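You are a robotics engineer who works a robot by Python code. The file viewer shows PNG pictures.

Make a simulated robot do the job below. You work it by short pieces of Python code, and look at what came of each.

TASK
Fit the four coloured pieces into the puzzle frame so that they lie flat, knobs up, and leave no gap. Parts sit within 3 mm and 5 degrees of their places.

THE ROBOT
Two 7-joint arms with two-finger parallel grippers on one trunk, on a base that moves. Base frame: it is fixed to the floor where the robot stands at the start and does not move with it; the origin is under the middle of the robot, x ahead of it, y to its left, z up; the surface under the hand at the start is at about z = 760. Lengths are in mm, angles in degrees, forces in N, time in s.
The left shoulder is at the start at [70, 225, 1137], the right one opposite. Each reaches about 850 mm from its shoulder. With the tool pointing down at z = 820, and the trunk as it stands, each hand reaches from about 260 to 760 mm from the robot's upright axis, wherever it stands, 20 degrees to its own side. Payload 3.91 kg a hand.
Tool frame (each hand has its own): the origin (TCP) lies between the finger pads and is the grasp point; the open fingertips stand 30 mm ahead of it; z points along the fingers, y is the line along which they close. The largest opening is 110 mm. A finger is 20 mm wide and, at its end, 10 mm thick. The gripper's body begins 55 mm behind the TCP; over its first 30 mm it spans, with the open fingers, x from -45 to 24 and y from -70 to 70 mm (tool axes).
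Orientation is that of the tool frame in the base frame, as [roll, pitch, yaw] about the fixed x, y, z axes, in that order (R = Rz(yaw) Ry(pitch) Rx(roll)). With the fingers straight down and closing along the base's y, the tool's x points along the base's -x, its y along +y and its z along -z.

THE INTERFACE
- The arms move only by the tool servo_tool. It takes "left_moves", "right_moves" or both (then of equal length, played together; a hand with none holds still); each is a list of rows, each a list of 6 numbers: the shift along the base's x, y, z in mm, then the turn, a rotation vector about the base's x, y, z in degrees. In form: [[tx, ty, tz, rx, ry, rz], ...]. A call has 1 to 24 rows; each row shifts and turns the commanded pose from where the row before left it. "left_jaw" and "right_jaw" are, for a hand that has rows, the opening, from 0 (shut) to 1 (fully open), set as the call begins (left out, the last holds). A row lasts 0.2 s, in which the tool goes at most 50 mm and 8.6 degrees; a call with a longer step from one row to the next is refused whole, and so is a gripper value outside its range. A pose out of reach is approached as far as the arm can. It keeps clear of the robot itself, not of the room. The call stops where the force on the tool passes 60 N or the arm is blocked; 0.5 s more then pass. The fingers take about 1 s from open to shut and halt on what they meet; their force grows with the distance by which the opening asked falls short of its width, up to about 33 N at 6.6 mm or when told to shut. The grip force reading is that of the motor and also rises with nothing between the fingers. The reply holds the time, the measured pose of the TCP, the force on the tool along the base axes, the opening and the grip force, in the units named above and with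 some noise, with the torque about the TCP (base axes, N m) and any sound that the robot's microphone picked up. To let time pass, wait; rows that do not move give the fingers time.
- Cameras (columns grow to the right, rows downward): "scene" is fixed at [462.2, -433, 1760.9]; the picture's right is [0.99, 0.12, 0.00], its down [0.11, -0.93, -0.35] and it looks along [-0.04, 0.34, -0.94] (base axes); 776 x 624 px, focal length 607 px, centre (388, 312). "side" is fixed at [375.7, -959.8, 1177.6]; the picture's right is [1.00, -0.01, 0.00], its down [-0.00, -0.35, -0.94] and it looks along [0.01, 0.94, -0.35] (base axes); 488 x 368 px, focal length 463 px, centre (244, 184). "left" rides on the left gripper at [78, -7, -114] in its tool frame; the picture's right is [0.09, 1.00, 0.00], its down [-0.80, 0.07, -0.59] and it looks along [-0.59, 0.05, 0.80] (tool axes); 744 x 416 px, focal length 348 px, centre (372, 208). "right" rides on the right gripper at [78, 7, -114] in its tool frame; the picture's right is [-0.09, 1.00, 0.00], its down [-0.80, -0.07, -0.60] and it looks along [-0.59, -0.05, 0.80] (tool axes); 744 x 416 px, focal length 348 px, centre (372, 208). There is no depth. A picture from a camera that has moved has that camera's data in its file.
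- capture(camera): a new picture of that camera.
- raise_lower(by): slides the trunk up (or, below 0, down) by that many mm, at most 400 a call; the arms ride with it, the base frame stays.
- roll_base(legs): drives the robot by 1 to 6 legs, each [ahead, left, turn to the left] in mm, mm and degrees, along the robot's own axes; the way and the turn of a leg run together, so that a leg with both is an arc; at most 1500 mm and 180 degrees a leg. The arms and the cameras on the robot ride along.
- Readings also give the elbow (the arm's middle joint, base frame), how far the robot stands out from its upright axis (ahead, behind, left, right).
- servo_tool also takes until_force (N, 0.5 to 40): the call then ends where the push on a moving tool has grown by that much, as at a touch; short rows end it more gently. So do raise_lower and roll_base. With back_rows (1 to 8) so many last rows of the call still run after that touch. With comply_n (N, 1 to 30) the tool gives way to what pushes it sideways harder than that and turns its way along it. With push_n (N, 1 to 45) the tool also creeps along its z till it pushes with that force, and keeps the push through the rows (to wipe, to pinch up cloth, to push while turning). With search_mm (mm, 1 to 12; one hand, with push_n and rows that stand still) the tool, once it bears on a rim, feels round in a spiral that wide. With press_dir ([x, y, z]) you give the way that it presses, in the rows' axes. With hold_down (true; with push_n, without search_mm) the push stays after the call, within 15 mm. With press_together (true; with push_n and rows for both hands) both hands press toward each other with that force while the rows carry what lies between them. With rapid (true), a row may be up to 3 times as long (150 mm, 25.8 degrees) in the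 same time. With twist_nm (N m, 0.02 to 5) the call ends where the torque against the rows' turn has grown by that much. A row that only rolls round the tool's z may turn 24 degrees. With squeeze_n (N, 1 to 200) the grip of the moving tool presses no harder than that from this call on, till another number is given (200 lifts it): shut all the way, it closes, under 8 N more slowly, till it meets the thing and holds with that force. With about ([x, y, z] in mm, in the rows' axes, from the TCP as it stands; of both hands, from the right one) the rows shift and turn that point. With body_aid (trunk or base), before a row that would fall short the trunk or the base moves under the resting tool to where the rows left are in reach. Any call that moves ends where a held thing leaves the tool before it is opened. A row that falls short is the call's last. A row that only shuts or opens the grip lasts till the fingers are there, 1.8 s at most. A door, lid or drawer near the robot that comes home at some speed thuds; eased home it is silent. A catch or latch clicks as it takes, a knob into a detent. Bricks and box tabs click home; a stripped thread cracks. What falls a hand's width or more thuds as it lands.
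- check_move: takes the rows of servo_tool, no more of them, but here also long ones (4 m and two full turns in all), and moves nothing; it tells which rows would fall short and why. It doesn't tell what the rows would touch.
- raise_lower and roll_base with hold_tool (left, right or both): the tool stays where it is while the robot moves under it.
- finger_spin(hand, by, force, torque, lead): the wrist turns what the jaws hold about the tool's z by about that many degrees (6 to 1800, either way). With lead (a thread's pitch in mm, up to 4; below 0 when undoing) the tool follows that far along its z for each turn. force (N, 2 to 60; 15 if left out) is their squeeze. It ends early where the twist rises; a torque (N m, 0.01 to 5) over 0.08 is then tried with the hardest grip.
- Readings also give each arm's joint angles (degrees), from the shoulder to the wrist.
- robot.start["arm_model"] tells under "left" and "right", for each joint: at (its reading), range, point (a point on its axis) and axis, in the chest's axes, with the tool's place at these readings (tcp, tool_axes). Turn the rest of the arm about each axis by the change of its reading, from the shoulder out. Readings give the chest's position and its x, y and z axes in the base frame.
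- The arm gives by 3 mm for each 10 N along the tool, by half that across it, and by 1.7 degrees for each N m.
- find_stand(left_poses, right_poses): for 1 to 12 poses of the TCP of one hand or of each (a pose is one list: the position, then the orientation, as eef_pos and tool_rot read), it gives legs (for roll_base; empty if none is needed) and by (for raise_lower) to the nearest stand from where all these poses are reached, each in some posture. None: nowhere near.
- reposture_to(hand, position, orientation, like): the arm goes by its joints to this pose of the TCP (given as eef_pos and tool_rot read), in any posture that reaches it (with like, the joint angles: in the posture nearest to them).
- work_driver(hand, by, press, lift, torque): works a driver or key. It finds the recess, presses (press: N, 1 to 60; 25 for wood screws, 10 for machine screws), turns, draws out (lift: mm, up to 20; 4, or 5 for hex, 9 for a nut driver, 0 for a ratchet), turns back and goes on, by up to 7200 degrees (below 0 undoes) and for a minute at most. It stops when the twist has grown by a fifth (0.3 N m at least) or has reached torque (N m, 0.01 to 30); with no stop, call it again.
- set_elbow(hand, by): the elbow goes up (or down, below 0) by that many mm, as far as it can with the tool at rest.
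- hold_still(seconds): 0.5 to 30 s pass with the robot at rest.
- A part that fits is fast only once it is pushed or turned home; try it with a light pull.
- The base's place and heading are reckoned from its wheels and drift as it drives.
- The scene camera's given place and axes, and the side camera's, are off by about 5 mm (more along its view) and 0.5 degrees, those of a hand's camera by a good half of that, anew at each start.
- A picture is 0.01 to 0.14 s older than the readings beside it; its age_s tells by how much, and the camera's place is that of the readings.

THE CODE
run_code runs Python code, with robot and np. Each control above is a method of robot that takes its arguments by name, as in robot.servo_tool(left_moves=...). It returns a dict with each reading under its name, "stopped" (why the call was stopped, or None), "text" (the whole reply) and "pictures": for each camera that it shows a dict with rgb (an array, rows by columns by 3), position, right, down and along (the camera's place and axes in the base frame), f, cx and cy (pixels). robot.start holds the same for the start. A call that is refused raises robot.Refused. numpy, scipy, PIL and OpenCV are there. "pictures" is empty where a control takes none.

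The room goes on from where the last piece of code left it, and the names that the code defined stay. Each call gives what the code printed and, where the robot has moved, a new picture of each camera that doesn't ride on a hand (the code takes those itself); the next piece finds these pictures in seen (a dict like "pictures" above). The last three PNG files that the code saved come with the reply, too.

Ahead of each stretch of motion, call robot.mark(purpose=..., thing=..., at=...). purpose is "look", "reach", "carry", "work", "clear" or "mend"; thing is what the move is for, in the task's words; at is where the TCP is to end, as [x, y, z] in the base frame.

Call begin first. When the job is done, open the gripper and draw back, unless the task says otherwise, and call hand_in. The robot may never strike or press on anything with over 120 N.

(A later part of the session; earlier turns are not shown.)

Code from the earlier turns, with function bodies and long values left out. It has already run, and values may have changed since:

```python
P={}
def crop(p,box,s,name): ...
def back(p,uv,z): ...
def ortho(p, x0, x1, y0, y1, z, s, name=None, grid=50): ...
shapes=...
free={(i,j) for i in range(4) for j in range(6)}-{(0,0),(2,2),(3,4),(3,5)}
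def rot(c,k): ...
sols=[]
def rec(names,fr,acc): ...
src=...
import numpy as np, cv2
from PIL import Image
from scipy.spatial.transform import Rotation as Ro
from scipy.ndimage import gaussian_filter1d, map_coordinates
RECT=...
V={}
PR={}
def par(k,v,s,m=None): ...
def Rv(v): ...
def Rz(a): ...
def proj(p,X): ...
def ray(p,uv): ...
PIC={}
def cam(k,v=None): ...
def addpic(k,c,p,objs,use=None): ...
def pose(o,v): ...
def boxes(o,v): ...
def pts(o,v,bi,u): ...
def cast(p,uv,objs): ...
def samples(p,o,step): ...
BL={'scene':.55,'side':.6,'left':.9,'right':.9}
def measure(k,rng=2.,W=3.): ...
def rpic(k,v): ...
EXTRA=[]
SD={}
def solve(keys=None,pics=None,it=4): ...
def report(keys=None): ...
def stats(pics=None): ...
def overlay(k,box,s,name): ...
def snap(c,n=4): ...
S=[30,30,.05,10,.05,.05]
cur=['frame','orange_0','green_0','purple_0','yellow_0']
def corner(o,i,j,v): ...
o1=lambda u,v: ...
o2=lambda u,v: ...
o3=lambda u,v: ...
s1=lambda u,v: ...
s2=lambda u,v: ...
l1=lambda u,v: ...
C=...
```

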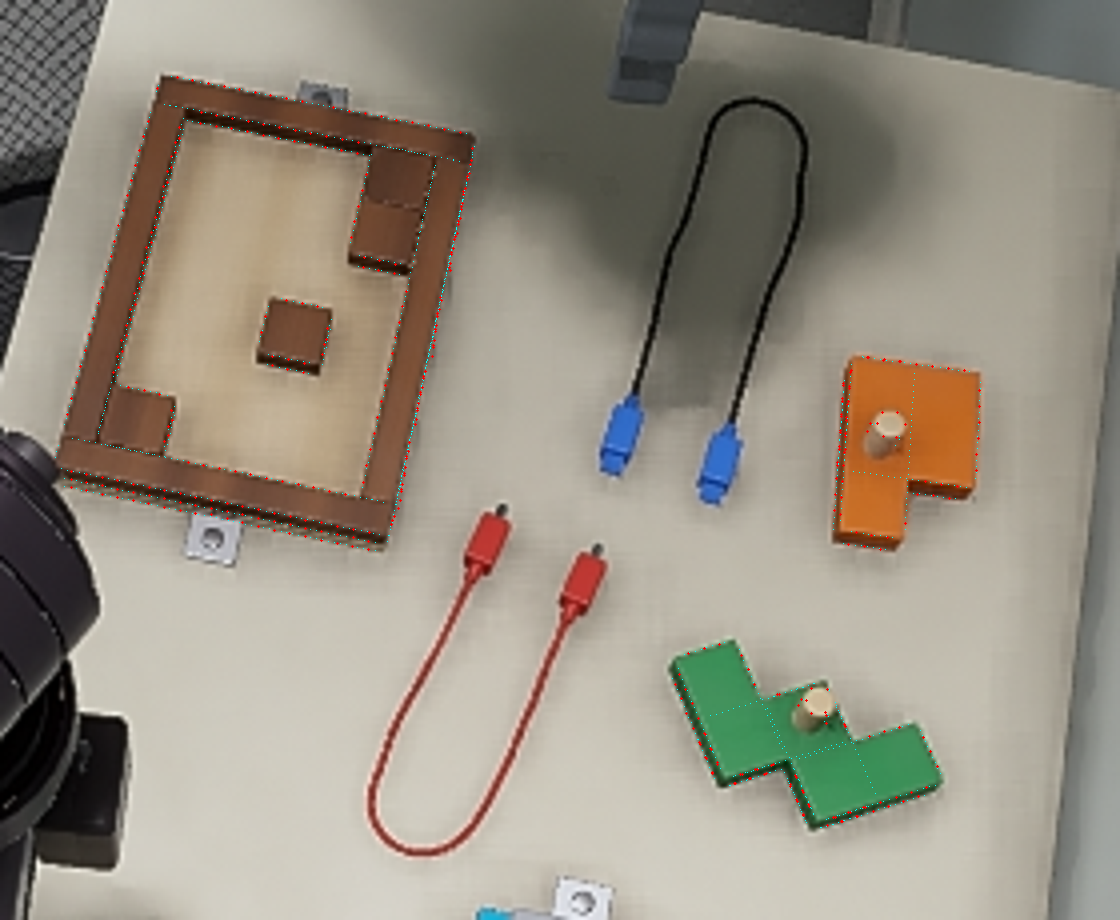

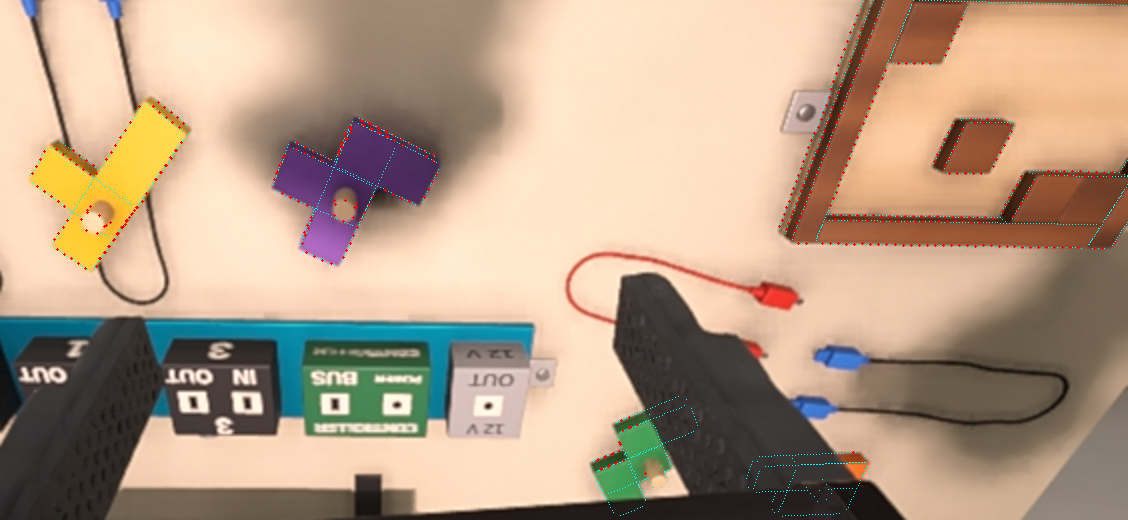

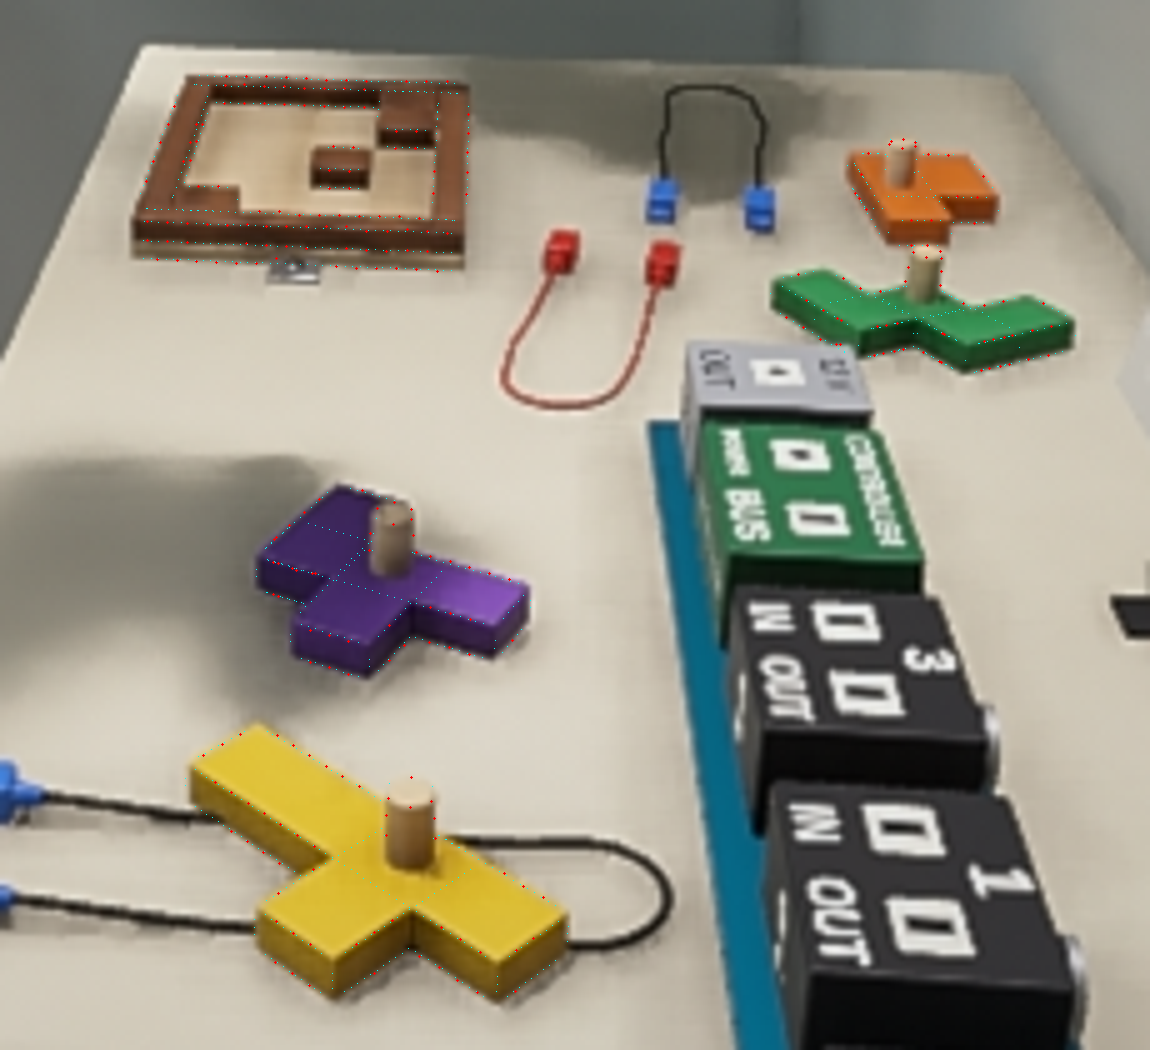

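```python
SOL={n:(k,c) for n,k,c,_ in sols[0]}
def wrap(a): return (a+180)%360-180
def target(n):
    k,(i,j)=SOL[n]; R,T=pose('frame',V); c=V['c'][0]
    return R@np.array([(i-1.5)*c,(j-2.5)*c,V['fr'][2]])+T, wrap(V['frame'][3]+90*k)
last=robot.start
def Rt(r,h): return Ro.from_euler('xyz',r[h+'_tool_rot'],degrees=True).as_matrix()
R0=np.diag([-1.,1,-1])
for n in SOL: print(n,V[n+'_0'][[0,1,3]],target(n),wrap(target(n)[1]-V[n+'_0'][3]))
def chk(h,ws):
    p=np.array(last[h+'_eef_pos']); a=wrap(last[h+'_tool_rot'][2]-180); rows=[]
    for w in ws:
        rows.append([*(np.array(w[:3])-p),0,0,w[3]-a]); p=np.array(w[:3]); a=w[3]
    return robot.check_move(**{h+'_moves':np.array(rows).tolist()})
for h,n,ys in [('left','orange',[0,20,45]),('left','green',[0,-30]),('right','green',[10,30,60]),('right','purple',[0,20]),('right','yellow',[30,50,70])]:
    for y in ys:
        g=V[n+'_0']; T,a=target(n); d=wrap(a-g[3])
        r=chk(h,[(g[0],g[1],860,y),(g[0],g[1],806,y),(g[0],g[1],860,y),(T[0],T[1],860,y+d),(T[0],T[1],812,y+d)])
        print(h,n,y,r['text'])
def tri(obs):
    A=np.zeros((3,3));b=np.zeros(3)
    for p,uv in obs:
        d=ray(p,uv); d/=np.linalg.norm(d); M=np.eye(3)-np.outer(d,d); A+=M; b+=M@p['position']
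    return np.linalg.solve(A,b)
print('sign top corner',tri([(cam('scene0'),(633,408)),(cam('side0'),(473,143))]))
print(r.keys())
```

```text
orange [705.49  81.91  -2.43] (array([419.91, 199.91, 768.79]), np.float64(-96.29712439090406)) -93.87135289909449
green [677.57 -52.89  24.49] (array([406.8 ,  81.13, 768.81]), np.float64(-6.297124390904031)) -30.78694413380282
purple [ 436.62 -274.38  -30.74] (array([413.36, 140.52, 768.8 ]), np.float64(-6.297124390904031)) 24.446163596589884
yellow [ 429.67 -427.43  -46.98] (array([466.19,  74.58, 768.8 ]), np.float64(-96.29712439090406)) -49.3216806971146
left orange 0 left hand would fall short: row 1, 2, 3, 4 (row 1: joint 3 at its end (1 is at the shoulder); short by 71.0 mm and 0.0 degrees; another posture of the arm reaches the last pose; with body_aid the robot looks for a place from which the rows are in reach)
left orange 20 left hand would fall short: row 1, 2, 3, 4 (row 1: joint 3 at its end (1 is at the shoulder); short by 71.0 mm and 4.0 degrees; another posture of the arm reaches the last pose; with body_aid the robot looks for a place from which the rows are in reach)
left orange 45 left hand would fall short: row 1, 2, 3, 4 (row 1: joint 3 at its end (1 is at the shoulder); short by 73.0 mm and 12.0 degrees; another posture of the arm reaches the last pose; with body_aid the robot looks for a place from which the rows are in reach)
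left green 0 left hand would fall short: row 1, 2, 3, 4 (row 1: joint 3 at its end (1 is at the shoulder); short by 93.0 mm and 0.0 degrees; another posture of the arm reaches the last pose; with body_aid the robot looks for a place from which the rows are in reach)
left green -30 left hand would fall short: row 1, 2, 3, 4 (row 1: joint 3 at its end (1 is at the shoulder); short by 92.0 mm and 8.0 degrees; another posture of the arm reaches the last pose; with body_aid the robot looks for a place from which the rows are in reach)
right green 10 right hand would fall short: row 1, 2, 3, 4, 5 (row 1: joint 2, 5 at its end (1 is at the shoulder); short by 249.0 mm and 6.0 degrees; another posture of the arm reaches the last pose; with body_aid the robot looks for a place from which the rows are in reach)
right green 30 right hand would fall short: row 1, 2, 3, 4, 5 (row 1: joint 2, 5 at its end (1 is at the shoulder); short by 249.0 mm and 18.0 degrees; another posture of the arm reaches the last pose; with body_aid the robot looks for a place from which the rows are in reach)
right green 60 right hand would fall short: row 1, 2, 3, 4, 5 (row 1: joint 2, 5 at its end (1 is at the shoulder); short by 249.0 mm and 34.0 degrees; another posture of the arm reaches the last pose; with body_aid the robot looks for a place from which the rows are in reach)
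right purple 0 right hand would fall short: row 4, 5 (row 4: joint 1, 2 at its end (1 is at the shoulder); short by 274.0 mm and 16.0 degrees; another posture of the arm reaches the last pose; with body_aid the robot looks for a place from which the rows are in reach)
right purple 20 right hand would fall short: row 4, 5 (row 4: joint 1, 2 at its end (1 is at the shoulder); short by 274.0 mm and 16.0 degrees; another posture of the arm reaches the last pose; with body_aid the robot looks for a place from which the rows are in reach)
right yellow 30 right hand would fall short: row 4, 5 (row 4: joint 1, 2 at its end (1 is at the shoulder); short by 222.0 mm and 22.0 degrees; another posture of the arm reaches the last pose; with body_aid the robot looks for a place from which the rows are in reach)
right yellow 50 right hand would fall short: row 4, 5 (row 4: joint 1, 2 at its end (1 is at the shoulder); short by 222.0 mm and 22.0 degrees; another posture of the arm reaches the last pose; with body_aid the robot looks for a place from which the rows are in reach)
right yellow 70 right hand would fall short: row 4, 5 (row 4: joint 1, 2 at its end (1 is at the shoulder); short by 217.0 mm and 21.0 degrees; another posture of the arm reaches the last pose; with body_aid the robot looks for a place from which the rows are in reach)
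sign top corner [ 749.82 -238.52  972.23]
dict_keys(['stopped', 'text', 'right hand would fall short', 'pictures'])
at 0 s; pictures: scene, side
```

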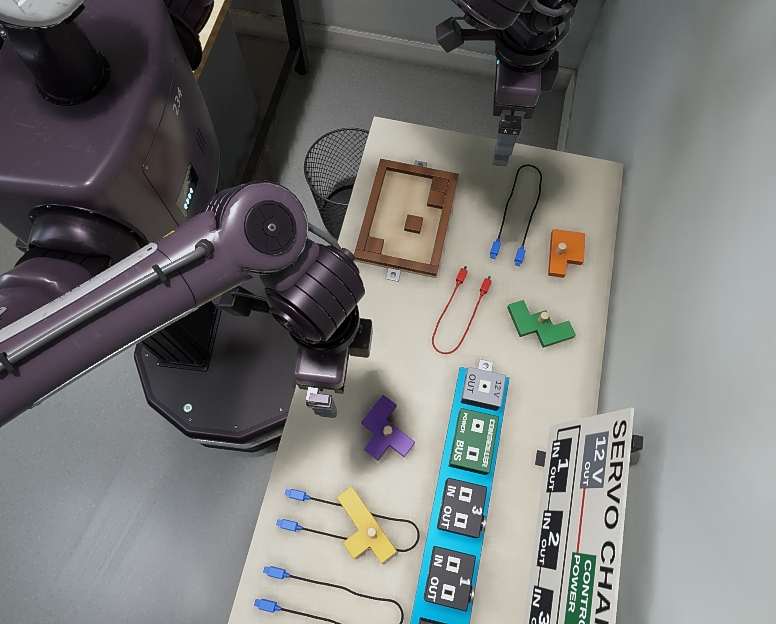

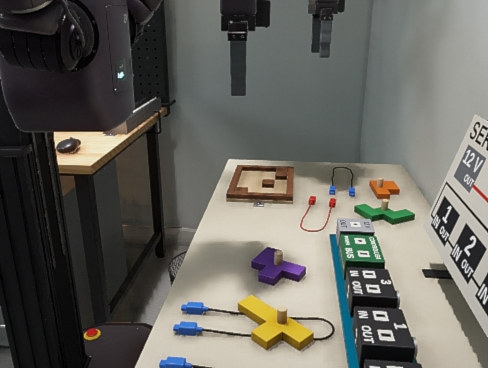

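```python
AM=robot.start['arm_model']
def fk(h,q,full=False):
    m=AM[h]; R=np.eye(3); t=np.zeros(3); Ps=[];As=[]
    for i in range(7):
        a=np.array(m['axis'][i]); a=a/np.linalg.norm(a); p=np.array(m['point'][i])
        Ps.append(R@p+t); As.append(R@a)
        Ri=Rv(a*(q[i]-m['at'][i])); t=R@(p-Ri@p)+t; R=R@Ri
    T=R@np.array(m['tcp'])+t; Rr=R@np.array(m['tool_axes']).T
    return (T,Rr,np.array(Ps),np.array(As)) if full else (T,Rr)
CH=np.array(robot.start['chest position']); CA=np.array(robot.start['chest axes']).T
def ik(h,pos,yaw,q0,ch=CH,it=60,cen=.3,ca=CA):
    rg=np.array(AM[h]['range']); q=np.array(q0,float); Tp=ca.T@(np.array(pos)-ch); Rp=ca.T@Rz(yaw)@R0
    for k in range(it):
        T,R,Ps,As=fk(h,q,True)
        e=np.r_[(Tp-T)/300,cv2.Rodrigues(Rp@R.T)[0].ravel()]
        J=np.r_[np.cross(As,T-Ps).T/300,As.T]
        Ji=J.T@np.linalg.inv(J@J.T+1e-3*np.eye(6))
        gq=np.exp(-(q-rg[:,0])/12)-np.exp(-(rg[:,1]-q)/12)
        d=Ji@e+((np.eye(7)-Ji@J)@gq*cen if k<it-6 else 0)
        d*=min(1,.3/max(np.abs(d).max(),1e-9)); q=np.clip(q+np.degrees(d),rg[:,0],rg[:,1])
    T,R,Ps,As=fk(h,q,True)
    return q,np.linalg.norm(Tp-T)+300*np.linalg.norm(cv2.Rodrigues(Rp@R.T)[0]),np.minimum(q-rg[:,0],rg[:,1]-q).min(),ca@Ps[3]+ch
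for h in('left','right'): print(h,CA@fk(h,AM[h]['at'])[0]+CH, fk(h,np.zeros(7),True)[2])
import time;t0=time.time()
for dx,dz in[(0,0),(0,-120),(0,-200),(50,0),(50,-120),(80,0)]:
    print('---',dx,dz)
    for h,n,y in[('left','orange',20),('left','green',-20),('right','green',30),('right','purple',10),('right','yellow',50)]:
        g=V[n+'_0']; T,a=target(n); d=wrap(a-g[3])
        seed=[110,20,-110,60,-70,50,120] if h=='left' else [110,20,-110,60,-70,50,150]
        for nm,pos,yy in(('g',(g[0],g[1],806),y),('p',(T[0],T[1],814),y+d)):
            q,e,m,el=ik(h,pos,yy,seed,CH+[dx,0,dz]); print(h,n,nm,q.round(0),round(e,1),round(m),el.round())
print(time.time()-t0)
def ps(n,y):
    g=V[n+'_0']; T,a=target(n); d=wrap(a-g[3])
    return [[float(g[0]),float(g[1]),806,180,0,float(wrap(180+y))],[float(T[0]),float(T[1]),814,180,0,float(wrap(180+y+d))]]
print(robot.find_stand(left_poses=ps('orange',20)+ps('green',-20),right_poses=ps('purple',10)+ps('yellow',50))['text'])
print(robot.find_stand(left_poses=ps('orange',20),right_poses=ps('green',30)+ps('purple',10)+ps('yellow',50))['text'])
print(robot.find_stand(left_poses=ps('orange',20)+ps('green',-20)+ps('purple',-40)+ps('yellow',-20))['text'])
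```

```text
left [ 541.81  105.62 1110.61] [[  65.8   156.      0.3 ]
 [  65.78  226.      0.26]
 [  66.15  225.95  -89.79]
 [  86.88  225.72 -299.73]
 [  68.    225.45 -584.88]
 [  68.19  225.37 -659.84]
 [  68.48  225.31 -714.84]]
right [ 365.64 -245.16 1092.34] [[  65.8  -154.      0.6 ]
 [  65.81 -224.      0.6 ]
 [  66.18 -224.07  -89.4 ]
 [  86.98 -224.33 -299.4 ]
 [  68.06 -224.61 -584.48]
 [  68.39 -224.7  -659.56]
 [  68.67 -224.77 -714.56]]
--- 0 0
left orange g [  86.  -15. -147.   11.  -29.   69.  172.] 251.7 0 [ 356.  139. 1100.]
left orange p [ 108.   45. -124.  114.  -66.    3.   82.] 0.0 18 [ 287.  426. 1193.]
left green g [  91.  -18. -147.   20.   -2.   69.  172.] 285.8 0 [ 352.  122. 1124.]
left green p [ 108.   23. -122.  111.  -62.    6.  124.] 0.0 22 [ 343.  327. 1211.]
right green g [  90.  -17. -147.   20.  -38.   65.  132.] 194.5 0 [ 354. -128. 1121.]
right green p [ 87.  -1. -98.  84. -82.  -2. 172.] 23.0 0 [ 369. -199. 1119.]
right purple g [ 105.   56. -123.  109.  -69.    2.  131.] 0.0 15 [ 249. -464. 1174.]
right purple p [  99.  -16. -113.   74.  -68.   15.  147.] 0.0 7 [ 351. -125. 1174.]
right yellow g [ 105.   74. -120.   97.  -74.    2.   62.] 0.0 10 [ 168. -509. 1151.]
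right yellow p [  93.   -4. -106.   73.  -75.    8.  167.] 0.0 5 [ 368. -186. 1148.]
--- 0 -120
left orange g [ 102.  -15. -147.   20.  -39.   78.  172.] 246.5 0 [ 355.  138. 1057.]
left orange p [ 132.   44. -128.  119.  -70.   22.   86.] 0.0 14 [ 249.  421. 1158.]
left green g [  97.  -23. -147.   10.   -8.   85.  172.] 273.0 0 [ 342.   98. 1034.]
left green p [ 129.   24. -121.  117.  -62.   25.  128.] 0.0 22 [ 295.  331. 1185.]
right green g [ 106.  -16. -147.   30.  -46.   71.  126.] 161.1 0 [ 349. -132. 1080.]
right green p [106.  -0. -95.  89. -84.  16. 172.] 50.4 0 [ 359. -203. 1095.]
right purple g [ 131.   54. -131.  114.  -75.   18.  134.] 0.0 9 [ 221. -458. 1130.]
right purple p [ 120.  -15. -111.   80.  -66.   33.  152.] 0.0 8 [ 321. -132. 1153.]
right yellow g [ 138.   72. -138.  101.  -84.   13.   64.] 17.4 0 [ 153. -506. 1085.]
right yellow p [ 112.   -3. -107.   79.  -76.   25.  171.] 0.0 1 [ 348. -188. 1124.]
--- 0 -200
left orange g [ 110.  -15. -147.   22.  -37.   85.  172.] 281.4 0 [ 345.  138. 1020.]
left orange p [ 145.   41. -130.  117.  -73.   35.   84.] 0.0 11 [ 216.  410. 1124.]
left green g [ 104.  -23. -147.    9.   -6.   91.  172.] 263.7 0 [338.  98. 984.]
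left green p [ 141.   24. -121.  115.  -64.   39.  127.] 0.0 20 [ 255.  330. 1149.]
right green g [ 117.  -16. -147.   34.  -39.   79.  132.] 206.7 0 [ 333. -133. 1050.]
right green p [119.  -1. -96.  88. -84.  30. 172.] 44.4 0 [ 332. -201. 1081.]
right purple g [ 146.   49. -135.  112.  -79.   31.  132.] 0.0 5 [ 198. -443. 1098.]
right purple p [ 133.  -14. -111.   79.  -65.   47.  152.] 0.0 9 [ 285. -132. 1125.]
right yellow g [ 156.   63. -147.   99.  -84.   25.   62.] 78.4 0 [ 145. -487. 1063.]
right yellow p [ 125.   -5. -110.   77.  -76.   39.  170.] 0.0 2 [ 317. -181. 1103.]
--- 50 0
left orange g [  90.  -12. -143.   23.  -62.   48.  157.] 0.0 4 [ 412.  153. 1121.]
left orange p [ 108.   50. -124.  125.  -67.   -1.   87.] 0.0 17 [ 320.  443. 1190.]
left green g [  92.  -23. -147.   24.  -41.   61.  149.] 118.6 0 [ 392.   98. 1127.]
left green p [ 108.   24. -121.  121.  -62.    3.  132.] 0.0 22 [ 390.  333. 1214.]
right green g [  94.   -7. -130.   37.  -66.   34.  110.] 0.0 16 [ 416. -174. 1144.]
right green p [ 83.  -0. -94.  94. -84.  -8. 172.] 78.1 0 [ 418. -203. 1098.]
right purple g [ 106.   63. -122.  119.  -71.   -3.  134.] 0.0 13 [ 269. -485. 1167.]
right purple p [  99.  -15. -110.   84.  -69.   11.  155.] 0.0 8 [ 403. -131. 1174.]
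right yellow g [ 100.   84. -113.  107.  -77.   -3.   62.] 0.0 7 [ 168. -522. 1137.]
right yellow p [  90.   -0. -100.   84.  -80.    1.  172.] 11.5 0 [ 420. -203. 1130.]
--- 50 -120
left orange g [ 105.  -10. -144.   31.  -70.   55.  155.] 0.0 3 [ 407.  160. 1078.]
left orange p [ 135.   49. -127.  130.  -71.   20.   91.] 0.0 13 [ 277.  441. 1154.]
left green g [ 108.  -23. -147.   33.  -48.   67.  146.] 71.4 0 [ 383.   98. 1086.]
left green p [ 131.   26. -119.  127.  -62.   24.  136.] 0.0 17 [ 336.  343. 1189.]
right green g [ 110.   -6. -135.   46.  -68.   46.  113.] 0.0 12 [ 403. -178. 1106.]
right green p [103.   0. -90.  99. -84.  13. 172.] 116.0 0 [ 412. -206. 1085.]
right purple g [ 135.   61. -132.  125.  -78.   16.  138.] 0.0 6 [ 240. -481. 1119.]
right purple p [ 120.  -13. -105.   90.  -68.   29.  159.] 0.0 10 [ 373. -141. 1155.]
right yellow g [ 139.   84. -130.  111.  -84.    7.   65.] 121.8 0 [ 160. -522. 1043.]
right yellow p [107.   0. -98.  89. -83.  18. 172.] 31.4 0 [ 407. -207. 1104.]
--- 80 0
left orange g [  92.   -0. -120.   40.  -72.   24.  153.] 0.0 12 [ 450.  206. 1138.]
left orange p [ 108.   52. -124.  130.  -68.   -4.   90.] 0.0 14 [ 341.  452. 1186.]
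left green g [  94.  -22. -139.   32.  -61.   43.  134.] 0.0 1 [ 423.  100. 1138.]
left green p [ 108.   24. -121.  126.  -62.    0.  137.] 0.0 18 [ 420.  333. 1214.]
right green g [  97.    1. -124.   54.  -65.   26.  116.] 0.0 19 [ 449. -212. 1162.]
right green p [ 82.  -1. -93.  99. -84.  -9. 172.] 113.9 0 [ 447. -201. 1092.]
right purple g [ 105.   67. -122.  125.  -72.   -5.  136.] 0.0 12 [ 280. -495. 1161.]
right purple p [  98.  -15. -108.   89.  -70.    8.  159.] 0.0 8 [ 434. -131. 1170.]
right yellow g [  89.   90. -102.  113.  -78.   -5.   62.] 0.0 6 [ 168. -525. 1132.]
right yellow p [ 86.   1. -97.  90. -83.  -4. 172.] 34.1 0 [ 450. -208. 1114.]
0.7414712905883789
legs: [[225.0, 0.0, 0.0]]
by: 100.0
legs: [[225.0, 0.0, 0.0]]
by: 100.0
legs: [[75.0, -225.0, 0.0], [0.0, 0.0, -15.0]]
by: 0.0
at 0 s; pictures: scene, side
```

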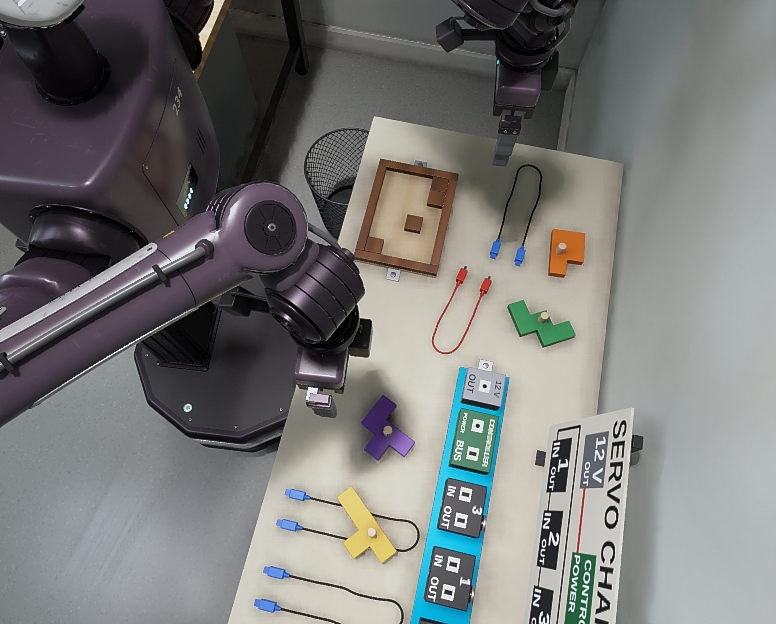

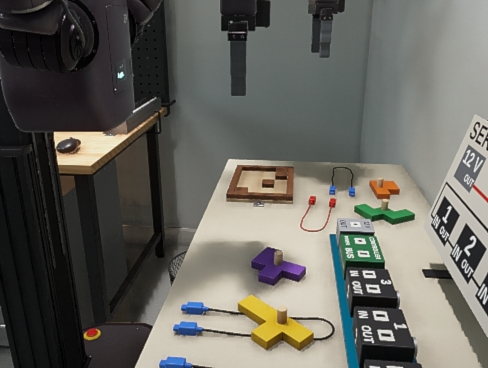

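```python
def gcrop(p,box,s,name,g=.55):
    q=dict(rgb=(255*(p['rgb']/255)**g).astype(np.uint8)); crop(q,box,s,name)
gcrop(P['scene'],(0,100,400,624),2,'c1.png'); gcrop(P['side'],(0,100,260,368),4,'c2.png')
sc=cam('scene0'); sd=cam('side0')
for z in(150,250,300): print(z,back(sc,[(135,355),(148,400),(190,435),(255,442),(283,432)],z)[:,:2].round().tolist(), back(sd,[(92,335),(125,322),(152,328)],z)[:,:2].round().tolist())
print('table',back(sc,[(374,117),(229,622),(623,163),(598,410)],760))
def evalstand(x,y,hd,dz,verbose=False):
    ca=Rz(hd)@CA; ch=CH+[x,y,dz]; ms=[]
    for n,yy in[('orange',20),('green',-10),('purple',-45),('yellow',-30)]:
        g=V[n+'_0']; T,a=target(n); d=wrap(a-g[3])
        for nm,pos,y2 in(('g',(g[0],g[1],806),yy),('p',(T[0],T[1],814),yy+d)):
            q,e,m,el=ik('left',pos,y2,[110,15,-115,70,-70,30,120],ch,30,ca=ca,cen=.15); ms.append(m-e)
            if verbose: print(n,nm,q.round(0),round(e,1),round(m),el.round())
    return min(ms)
res=[]
for x in(0,30,60,90):
    for y in(-170,-230,-290,-350):
        for hd in(0,-15,-30):
            for dz in(0,-80): res.append((round(evalstand(x,y,hd,dz),1),x,y,hd,dz))
res.sort(reverse=True)
for r in res[:30]: print(r)
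evalstand(*res[0][1:],True)
```

```text
150 [[-296.0, -40.0], [-228.0, -159.0], [-95.0, -238.0], [79.0, -236.0], [147.0, -202.0]] [[-131.0, 326.0], [-36.0, 394.0], [64.0, 361.0]]
250 [[-249.0, -65.0], [-185.0, -176.0], [-60.0, -250.0], [103.0, -248.0], [167.0, -216.0]] [[-81.0, 201.0], [4.0, 263.0], [95.0, 233.0]]
300 [[-225.0, -77.0], [-164.0, -185.0], [-43.0, -256.0], [115.0, -255.0], [176.0, -224.0]] [[-56.0, 139.0], [25.0, 197.0], [110.0, 169.0]]
table [[ 336.23  346.81  760.  ]
 [ 236.14 -574.98  760.  ]
 [ 827.42  293.48  760.  ]
 [ 776.54 -196.22  760.  ]]
(np.float64(8.5), 0, -350, -30, 0)
(np.float64(7.6), 0, -230, -30, 0)
(np.float64(6.9), 0, -290, -30, 0)
(np.float64(5.1), 60, -350, -15, 0)
(np.float64(4.5), 30, -170, -30, 0)
(np.float64(4.5), 0, -170, -30, 0)
(np.float64(4.1), 60, -290, 0, 0)
(np.float64(3.6), 30, -230, -15, 0)
(np.float64(3.5), 60, -290, -15, 0)
(np.float64(3.5), 30, -170, -15, 0)
(np.float64(3.4), 60, -170, -15, 0)
(np.float64(3.3), 30, -350, -30, 0)
(np.float64(3.2), 90, -230, -15, 0)
(np.float64(3.2), 30, -230, -30, 0)
(np.float64(3.2), 30, -350, -15, 0)
(np.float64(3.2), 0, -230, -15, 0)
(np.float64(3.1), 60, -230, -15, 0)
(np.float64(3.0), 0, -290, -15, 0)
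(np.float64(2.9), 30, -290, -15, 0)
(np.float64(2.9), 0, -170, -15, 0)
(np.float64(2.8), 90, -290, 0, 0)
(np.float64(2.7), 90, -350, 0, 0)
(np.float64(2.6), 0, -230, -30, -80)
(np.float64(2.2), 30, -290, -30, 0)
(np.float64(1.8), 0, -290, -30, -80)
(np.float64(0.9), 90, -290, -15, 0)
(np.float64(0.8), 0, -350, -30, -80)
(np.float64(0.6), 90, -170, -15, 0)
(np.float64(0.3), 90, -350, -15, 0)
(np.float64(-1.4), 30, -230, -30, -80)
orange g [  89.   61. -134.   23.  -69.   40.  110.] 0.0 13 [ 439.  -47. 1120.]
orange p [ 73. 126. -99.  87. -68.  11.   8.] 0.0 16 [ 166.  109. 1180.]
green g [ 103.   73. -124.   65.  -72.   12.  103.] 0.0 12 [ 406.    3. 1149.]
green p [ 71. 131. -96. 113. -66.   3.  61.] 0.0 16 [ 146.  106. 1193.]
purple g [ 106.   71. -123.  128.  -73.   -7.  130.] 0.0 11 [ 411.   -4. 1158.]
purple p [ 72. 130. -98. 101. -66.   7.  72.] 0.0 17 [ 151.  107. 1189.]
yellow g [ 101.   38. -116.  113.  -69.    0.  164.] 0.0 8 [ 472. -164. 1173.]
yellow p [ 75. 120. -94. 104. -71.   3.  24.] 0.0 13 [ 197.  110. 1170.]
at 0 s; pictures: c1.png, c2.png
```

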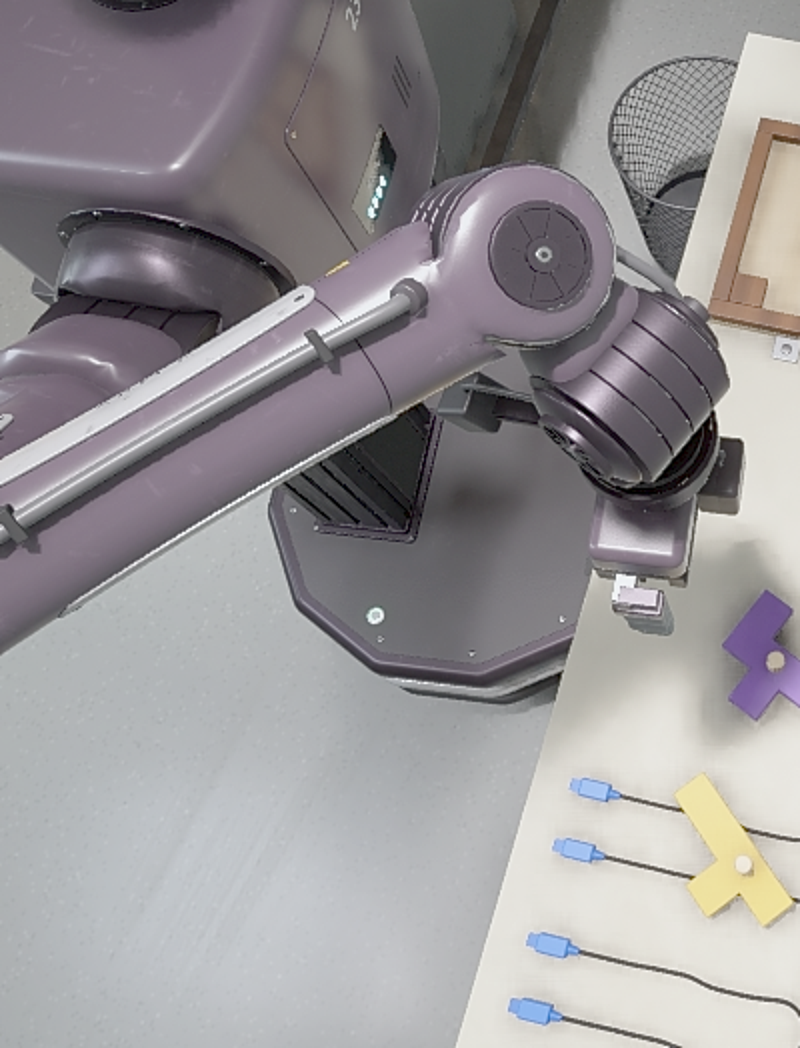

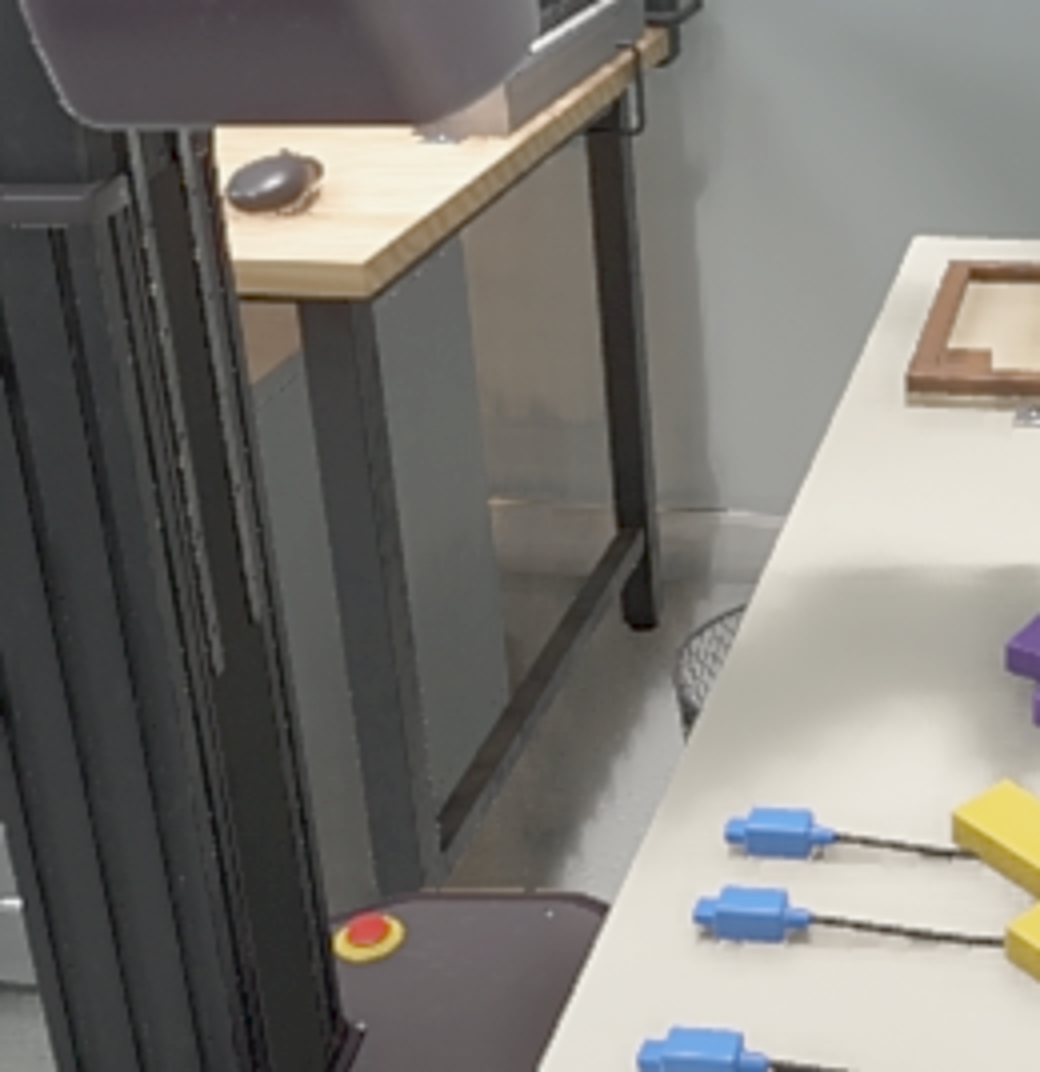

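```python
YAW={'orange':25,'green':-15,'purple':-60,'yellow':-55}
def evalstand(x,y,hd,dz,verbose=False):
    ca=Rz(hd)@CA; ch=CH+[x,y,dz]; ms=[]
    for n,yy in YAW.items():
        g=V[n+'_0']; T,a=target(n); d=wrap(a-g[3])
        for nm,pos,y2 in(('g',(g[0],g[1],806),yy),('p',(T[0],T[1],814),yy+d)):
            q,e,m,el=ik('left',pos,y2,[110,25,-118,80,-70,20,100],ch,30,ca=ca,cen=.1); ms.append(min(m-e,90-q[1],(q[3]-8)/2))
            if verbose: print(n,nm,q.round(0),round(e,1),round(m),el.round())
    return min(ms)
res=[]
for x in(0,20,40,60):
    for y in(-120,-170,-220,-270):
        for hd in(0,-10,-20,-30):
            for dz in(0,): res.append((float(round(evalstand(x,y,hd,dz),1)),x,y,hd,dz))
res.sort(reverse=True)
for r in res[:20]: print(r)
evalstand(*res[0][1:],True)
evalstand(20,-170,-20,0,True)
```

```text
(-1.0, 60, -270, 0, 0)
(-5.7, 0, -220, -10, 0)
(-9.5, 20, -220, -10, 0)
(-11.7, 20, -270, -10, 0)
(-13.0, 40, -220, -10, 0)
(-15.2, 40, -270, -10, 0)
(-16.6, 60, -220, -10, 0)
(-18.7, 60, -270, -10, 0)
(-19.4, 0, -170, -20, 0)
(-20.8, 40, -270, 0, 0)
(-20.8, 20, -120, -20, 0)
(-21.0, 40, -120, -20, 0)
(-22.6, 0, -220, -20, 0)
(-22.9, 20, -170, -20, 0)
(-24.0, 0, -270, -20, 0)
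(-24.5, 60, -120, -20, 0)
(-26.1, 20, -220, -20, 0)
(-26.4, 40, -170, -20, 0)
(-27.6, 20, -270, -20, 0)
(-29.8, 40, -220, -20, 0)
orange g [  91.   20. -130.   30.  -69.   34.  131.] 0.0 15 [ 418.   43. 1130.]
orange p [ 112.   91. -122.  105.  -80.   -3.   35.] 0.0 4 [ 145.  255. 1130.]
green g [  97.   20. -124.   56.  -67.   23.  114.] 0.0 17 [ 417.   42. 1161.]
green p [ 111.   82. -124.  123.  -77.   -5.   83.] 0.0 7 [ 187.  250. 1145.]
purple g [ 104.    9. -117.  107.  -63.    6.  126.] 0.0 21 [ 423.  -18. 1198.]
purple p [ 110.   88. -122.  115.  -79.   -4.   80.] 0.0 5 [ 158.  255. 1135.]
yellow g [  98.  -19. -111.   78.  -68.   13.  133.] 0.0 4 [ 407. -158. 1170.]
yellow p [ 112.   70. -128.  112.  -71.    1.   26.] 0.0 13 [ 245.  231. 1170.]
orange g [  97.   48. -122.   55.  -70.   19.  144.] 0.0 14 [ 435.  147. 1151.]
orange p [ 86. 113. -99. 121. -78.  -5.  48.] 0.0 6 [ 168.  320. 1140.]
green g [  99.   39. -123.   67.  -68.   17.  125.] 0.0 16 [ 451.  101. 1166.]
green p [ 101.   99. -114.  133.  -81.  -10.   98.] 0.0 3 [ 241.  309. 1123.]
purple g [ 103.   17. -118.  102.  -64.    7.  134.] 0.0 20 [ 457.  -15. 1191.]
purple p [  91.  108. -104.  128.  -80.   -8.   94.] 0.0 4 [ 196.  318. 1130.]
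yellow g [  97.  -12. -115.   67.  -68.   17.  136.] 0.0 11 [ 407. -155. 1165.]
yellow p [ 111.   89. -124.  122.  -79.   -6.   38.] 0.0 5 [ 290.  292. 1134.]
at 0 s; pictures: none, as the robot has not moved
```

```python
def seq(order,YAW,x,y,hd,dz=0,up=45):
    ws=[]
    for n in order:
        g=V[n+'_0']; T,a=target(n); d=wrap(a-g[3]); yy=YAW[n]
        ws+=[(g[0],g[1],806+up,yy),(g[0],g[1],806,yy),(g[0],g[1],806+up,yy),(T[0],T[1],806+up,yy+d),(T[0],T[1],814,yy+d),(T[0],T[1],806+up,yy+d)]
    return [(*(Rz(-hd)@(np.array(w[:3])-[x,y,dz])),w[3]-hd) for w in ws]
for st in[(75,-225,-15),(60,-270,0),(40,-240,-3),(0,-220,-10),(20,-200,-10),(0,-170,-20),(40,-220,-10)]:
    for dz in (0,-80):
        try: print(st,dz,chk('left',seq(['orange','green','purple','yellow'],YAW,*st,dz))['text'])
        except robot.Refused as e: print(st,e)
for st in[(80,0,0),(100,0,0),(60,-60,0),(30,0,-15),(0,0,-20),(60,0,-10),(40,-60,-10)]:
    print(st,chk('left',seq(['orange','green'],YAW,*st))['text'])
for n,y in[('purple',10),('purple',30),('yellow',50),('yellow',80)]: print(n,y,robot.find_stand(right_poses=ps(n,y))['text'])
```

```text
(75, -225, -15) 0 left hand would fall short: row 4, 5, 6, 7, 10, 11, 12, 13, 16, 17, 18, 19, 22, 23, 24 (row 4: joint 3, 5 at its end (1 is at the shoulder); short by 162.0 mm and 50.0 degrees; another posture of the arm reaches the last pose; with body_aid the robot looks for a place from which the rows are in reach)
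(75, -225, -15) -80 left hand would fall short: row 4, 5, 6, 7, 10, 11, 12, 13, 16, 17, 18, 19, 22, 23, 24 (row 4: joint 3, 5 at its end (1 is at the shoulder); short by 219.0 mm and 67.0 degrees; another posture of the arm reaches the last pose; with body_aid the robot looks for a place from which the rows are in reach)
(60, -270, 0) 0 left hand would fall short: row 4, 6, 16, 18, 19, 20, 21 (row 4: joint 3, 5 at its end (1 is at the shoulder); short by 22.0 mm and 6.0 degrees; another posture of the arm reaches the last pose; with body_aid the robot looks for a place from which the rows are in reach)
(60, -270, 0) -80 left hand would fall short: row 4, 5, 6, 7, 10, 11, 12, 16, 17, 18, 19, 20, 21 (row 4: joint 3, 5 at its end (1 is at the shoulder); short by 78.0 mm and 23.0 degrees; another posture of the arm reaches the last pose; with body_aid the robot looks for a place from which the rows are in reach)
(40, -240, -3) 0 left hand would fall short: row 4, 6, 7, 8, 9, 10, 13, 14, 15, 16, 19, 20, 21, 22 (row 4: joint 3, 5 at its end (1 is at the shoulder); short by 23.0 mm and 7.0 degrees; another posture of the arm reaches the last pose; with body_aid the robot looks for a place from which the rows are in reach)
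(40, -240, -3) -80 left hand would fall short: row 4, 5, 6, 7, 10, 12, 16, 17, 18, 19, 20, 21 (row 4: joint 3, 5 at its end (1 is at the shoulder); short by 78.0 mm and 23.0 degrees; another posture of the arm reaches the last pose; with body_aid the robot looks for a place from which the rows are in reach)
(0, -220, -10) 0 left hand would fall short: row 4, 5, 6, 7, 16, 18, 19, 20, 21, 22 (row 4: joint 3, 5 at its end (1 is at the shoulder); short by 44.0 mm and 14.0 degrees; another posture of the arm reaches the last pose; with body_aid the robot looks for a place from which the rows are in reach)
(0, -220, -10) -80 left hand would fall short: row 1, 3, 4, 5, 6, 7, 10, 11, 12, 16, 17, 18, 19 (row 1: joint 3 at its end (1 is at the shoulder); short by 7.0 mm and 1.0 degrees; another posture of the arm reaches the last pose; with body_aid the robot looks for a place from which the rows are in reach)
(20, -200, -10) 0 left hand would fall short: row 4, 5, 6, 7, 16, 19, 20, 21, 22 (row 4: joint 3, 5 at its end (1 is at the shoulder); short by 56.0 mm and 18.0 degrees; another posture of the arm reaches the last pose; with body_aid the robot looks for a place from which the rows are in reach)
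(20, -200, -10) -80 left hand would fall short: row 4, 5, 6, 7, 10, 11, 12, 16, 17, 18, 19, 20, 21 (row 4: joint 3, 5 at its end (1 is at the shoulder); short by 110.0 mm and 33.0 degrees; another posture of the arm reaches the last pose; with body_aid the robot looks for a place from which the rows are in reach)
(0, -170, -20) 0 left hand would fall short: row 4, 5, 6, 7, 10, 11, 12, 13, 16, 17, 18, 19 (row 4: joint 3, 5 at its end (1 is at the shoulder); short by 118.0 mm and 35.0 degrees; another posture of the arm reaches the last pose; with body_aid the robot looks for a place from which the rows are in reach)
(0, -170, -20) -80 left hand would fall short: row 4, 5, 6, 7, 10, 11, 12, 13, 16, 17, 18, 19, 22, 23, 24 (row 4: joint 3, 5 at its end (1 is at the shoulder); short by 176.0 mm and 53.0 degrees; another posture of the arm reaches the last pose; with body_aid the robot looks for a place from which the rows are in reach)
(40, -220, -10) 0 left hand would fall short: row 4, 5, 6, 7, 10, 12, 13, 14, 15, 16, 19, 20, 21, 22 (row 4: joint 3, 5 at its end (1 is at the shoulder); short by 82.0 mm and 25.0 degrees; another posture of the arm reaches the last pose; with body_aid the robot looks for a place from which the rows are in reach)
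(40, -220, -10) -80 left hand would fall short: row 4, 5, 6, 7, 10, 11, 12, 13, 16, 17, 18, 19, 22, 24 (row 4: joint 3, 5 at its end (1 is at the shoulder); short by 136.0 mm and 41.0 degrees; another posture of the arm reaches the last pose; with body_aid the robot looks for a place from which the rows are in reach)
(80, 0, 0) every row is in reach
(100, 0, 0) every row is in reach
(60, -60, 0) every row is in reach
(30, 0, -15) every row is in reach
(0, 0, -20) every row is in reach
(60, 0, -10) every row is in reach
(40, -60, -10) every row is in reach
purple 10 legs: []
by: 0.0
purple 30 legs: []
by: 0.0
yellow 50 legs: []
by: 0.0
yellow 80 legs: []
by: 0.0
at 0 s; pictures: scene, side
```

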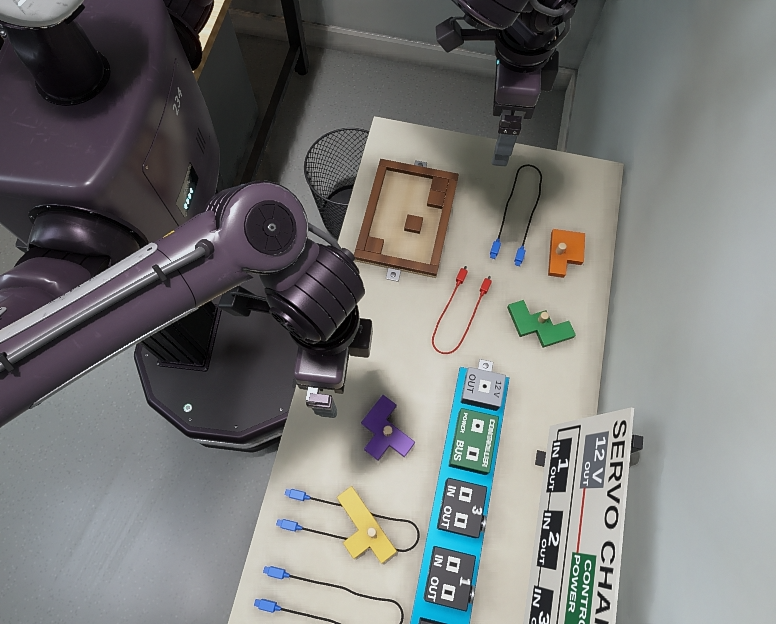

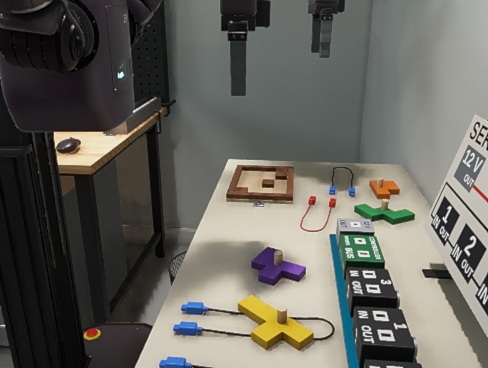

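```python
t0=time.time()
for dz in (50,100,150):
  for st in[(75,-225,-15),(60,-270,-5),(80,-300,0),(100,-300,-3),(60,-230,-10),(40,-250,-10),(30,-200,-18),(100,-260,-10),(20,-300,-10),(60,-330,0)]:
        try:
            t=chk('left',seq(['orange','green','purple','yellow'],YAW,*st,dz,up=40))['text']; print(st,dz,t.replace('left hand would fall short: ','').split('; another')[0])
        except robot.Refused as e: print(st,e)
print(time.time()-t0)
```

```text
(75, -225, -15) 50 every row is in reach
(60, -270, -5) 50 every row is in reach
(80, -300, 0) 50 every row is in reach
(100, -300, -3) 50 every row is in reach
(60, -230, -10) 50 every row is in reach
(40, -250, -10) 50 every row is in reach
(30, -200, -18) 50 every row is in reach
(100, -260, -10) 50 every row is in reach
(20, -300, -10) 50 every row is in reach
(60, -330, 0) 50 every row is in reach
(75, -225, -15) 100 every row is in reach
(60, -270, -5) 100 every row is in reach
(80, -300, 0) 100 every row is in reach
(100, -300, -3) 100 every row is in reach
(60, -230, -10) 100 every row is in reach
(40, -250, -10) 100 every row is in reach
(30, -200, -18) 100 every row is in reach
(100, -260, -10) 100 every row is in reach
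(20, -300, -10) 100 row 2 (row 2: joint 3 at its end (1 is at the shoulder); short by 20.0 mm and 0.0 degrees
(60, -330, 0) 100 row 1, 2, 3 (row 1: joint 3 at its end (1 is at the shoulder); short by 6.0 mm and 0.0 degrees
(75, -225, -15) 150 every row is in reach
(60, -270, -5) 150 every row is in reach
(80, -300, 0) 150 every row is in reach
(100, -300, -3) 150 every row is in reach
(60, -230, -10) 150 every row is in reach
(40, -250, -10) 150 every row is in reach
(30, -200, -18) 150 every row is in reach
(100, -260, -10) 150 every row is in reach
(20, -300, -10) 150 row 1, 2, 3 (row 1: joint 3 at its end (1 is at the shoulder); short by 17.0 mm and 1.0 degrees
(60, -330, 0) 150 row 1, 2, 3 (row 1: joint 3 at its end (1 is at the shoulder); short by 24.0 mm and 1.0 degrees
28.32777762413025
at 0 s; pictures: scene, side
```

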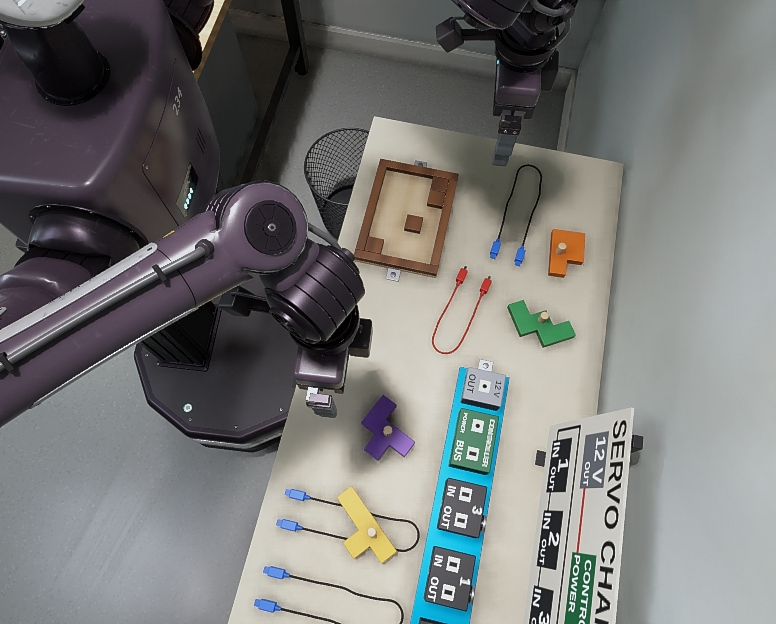

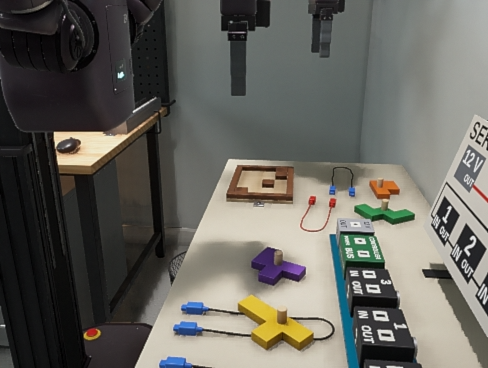

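```python
t=chk('left',seq(['green','yellow','purple','orange'],YAW,50,-230,-14,100,up=45))['text']; print(t)
t2=chk('left',seq(['green','yellow','purple'],YAW,50,-230,-14,100,up=75))['text']; print(t2)
t3=chk('left',seq(['green','purple','orange'],YAW,50,-230,-14,100,up=75))['text']; print(t3)
if t.startswith('every'):
    th=np.radians(-14); Vm=np.array([[np.sin(th),-(1-np.cos(th))],[1-np.cos(th),np.sin(th)]])/th
    v=np.linalg.solve(Vm,[50,-230]); print(v)
    robot.mark(purpose='reach',thing='green piece',at=[678,-53,806])
    last=robot.raise_lower(by=100,hold_tool='left'); print(last['stopped'],last['left_eef_pos'])
    last=robot.roll_base(legs=[[float(v[0]),float(v[1]),-14]]); print(last['text'])
```

```text
every row is in reach
every row is in reach
every row is in reach
[  77.85 -222.75]
None [546.2, 103.8, 1108.3]
clock: 4.4
left_eef_pos: [604.8, -264.4, 1109.0]
left_tool_rot: [179.8, 0.0, 166.0]
left_wrist_force: [0.2, -0.8, 0.7]
left_torque: [0.01, -0.06, -0.01]
left_width: 109.8
left_grip_force: 0.1
left_joint angles: [128.0, 15.2, -124.2, 81.4, -73.7, 39.2, 150.6]
left_elbow: [418.1, -27.1, 1408.7]
right_eef_pos: [349.5, -562.4, 1190.6]
right_tool_rot: [179.7, -0.1, 165.9]
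right_wrist_force: [0.1, 0.8, -0.6]
right_torque: [0.02, 0.0, 0.01]
right_width: 109.9
right_grip_force: 0.1
right_joint angles: [-7.5, 137.6, 35.9, 123.3, -75.1, 50.2, 149.5]
right_elbow: [60.3, -667.2, 1463.0]
trunk travel left (down, up): [-732.0, 208.0]
robot x, y, heading: [51.5, -233.2, -14.0]
stands out: [598.0, 265.0, 363.0, 500.0]
chest position: [54.9, -234.3, 1236.1]
chest axes: [[0.9701, -0.2425, -0.0042], [0.2425, 0.9701, 0.0022], [0.0035, -0.0031, 1.0]]
at 4 s; pictures: scene, side
```

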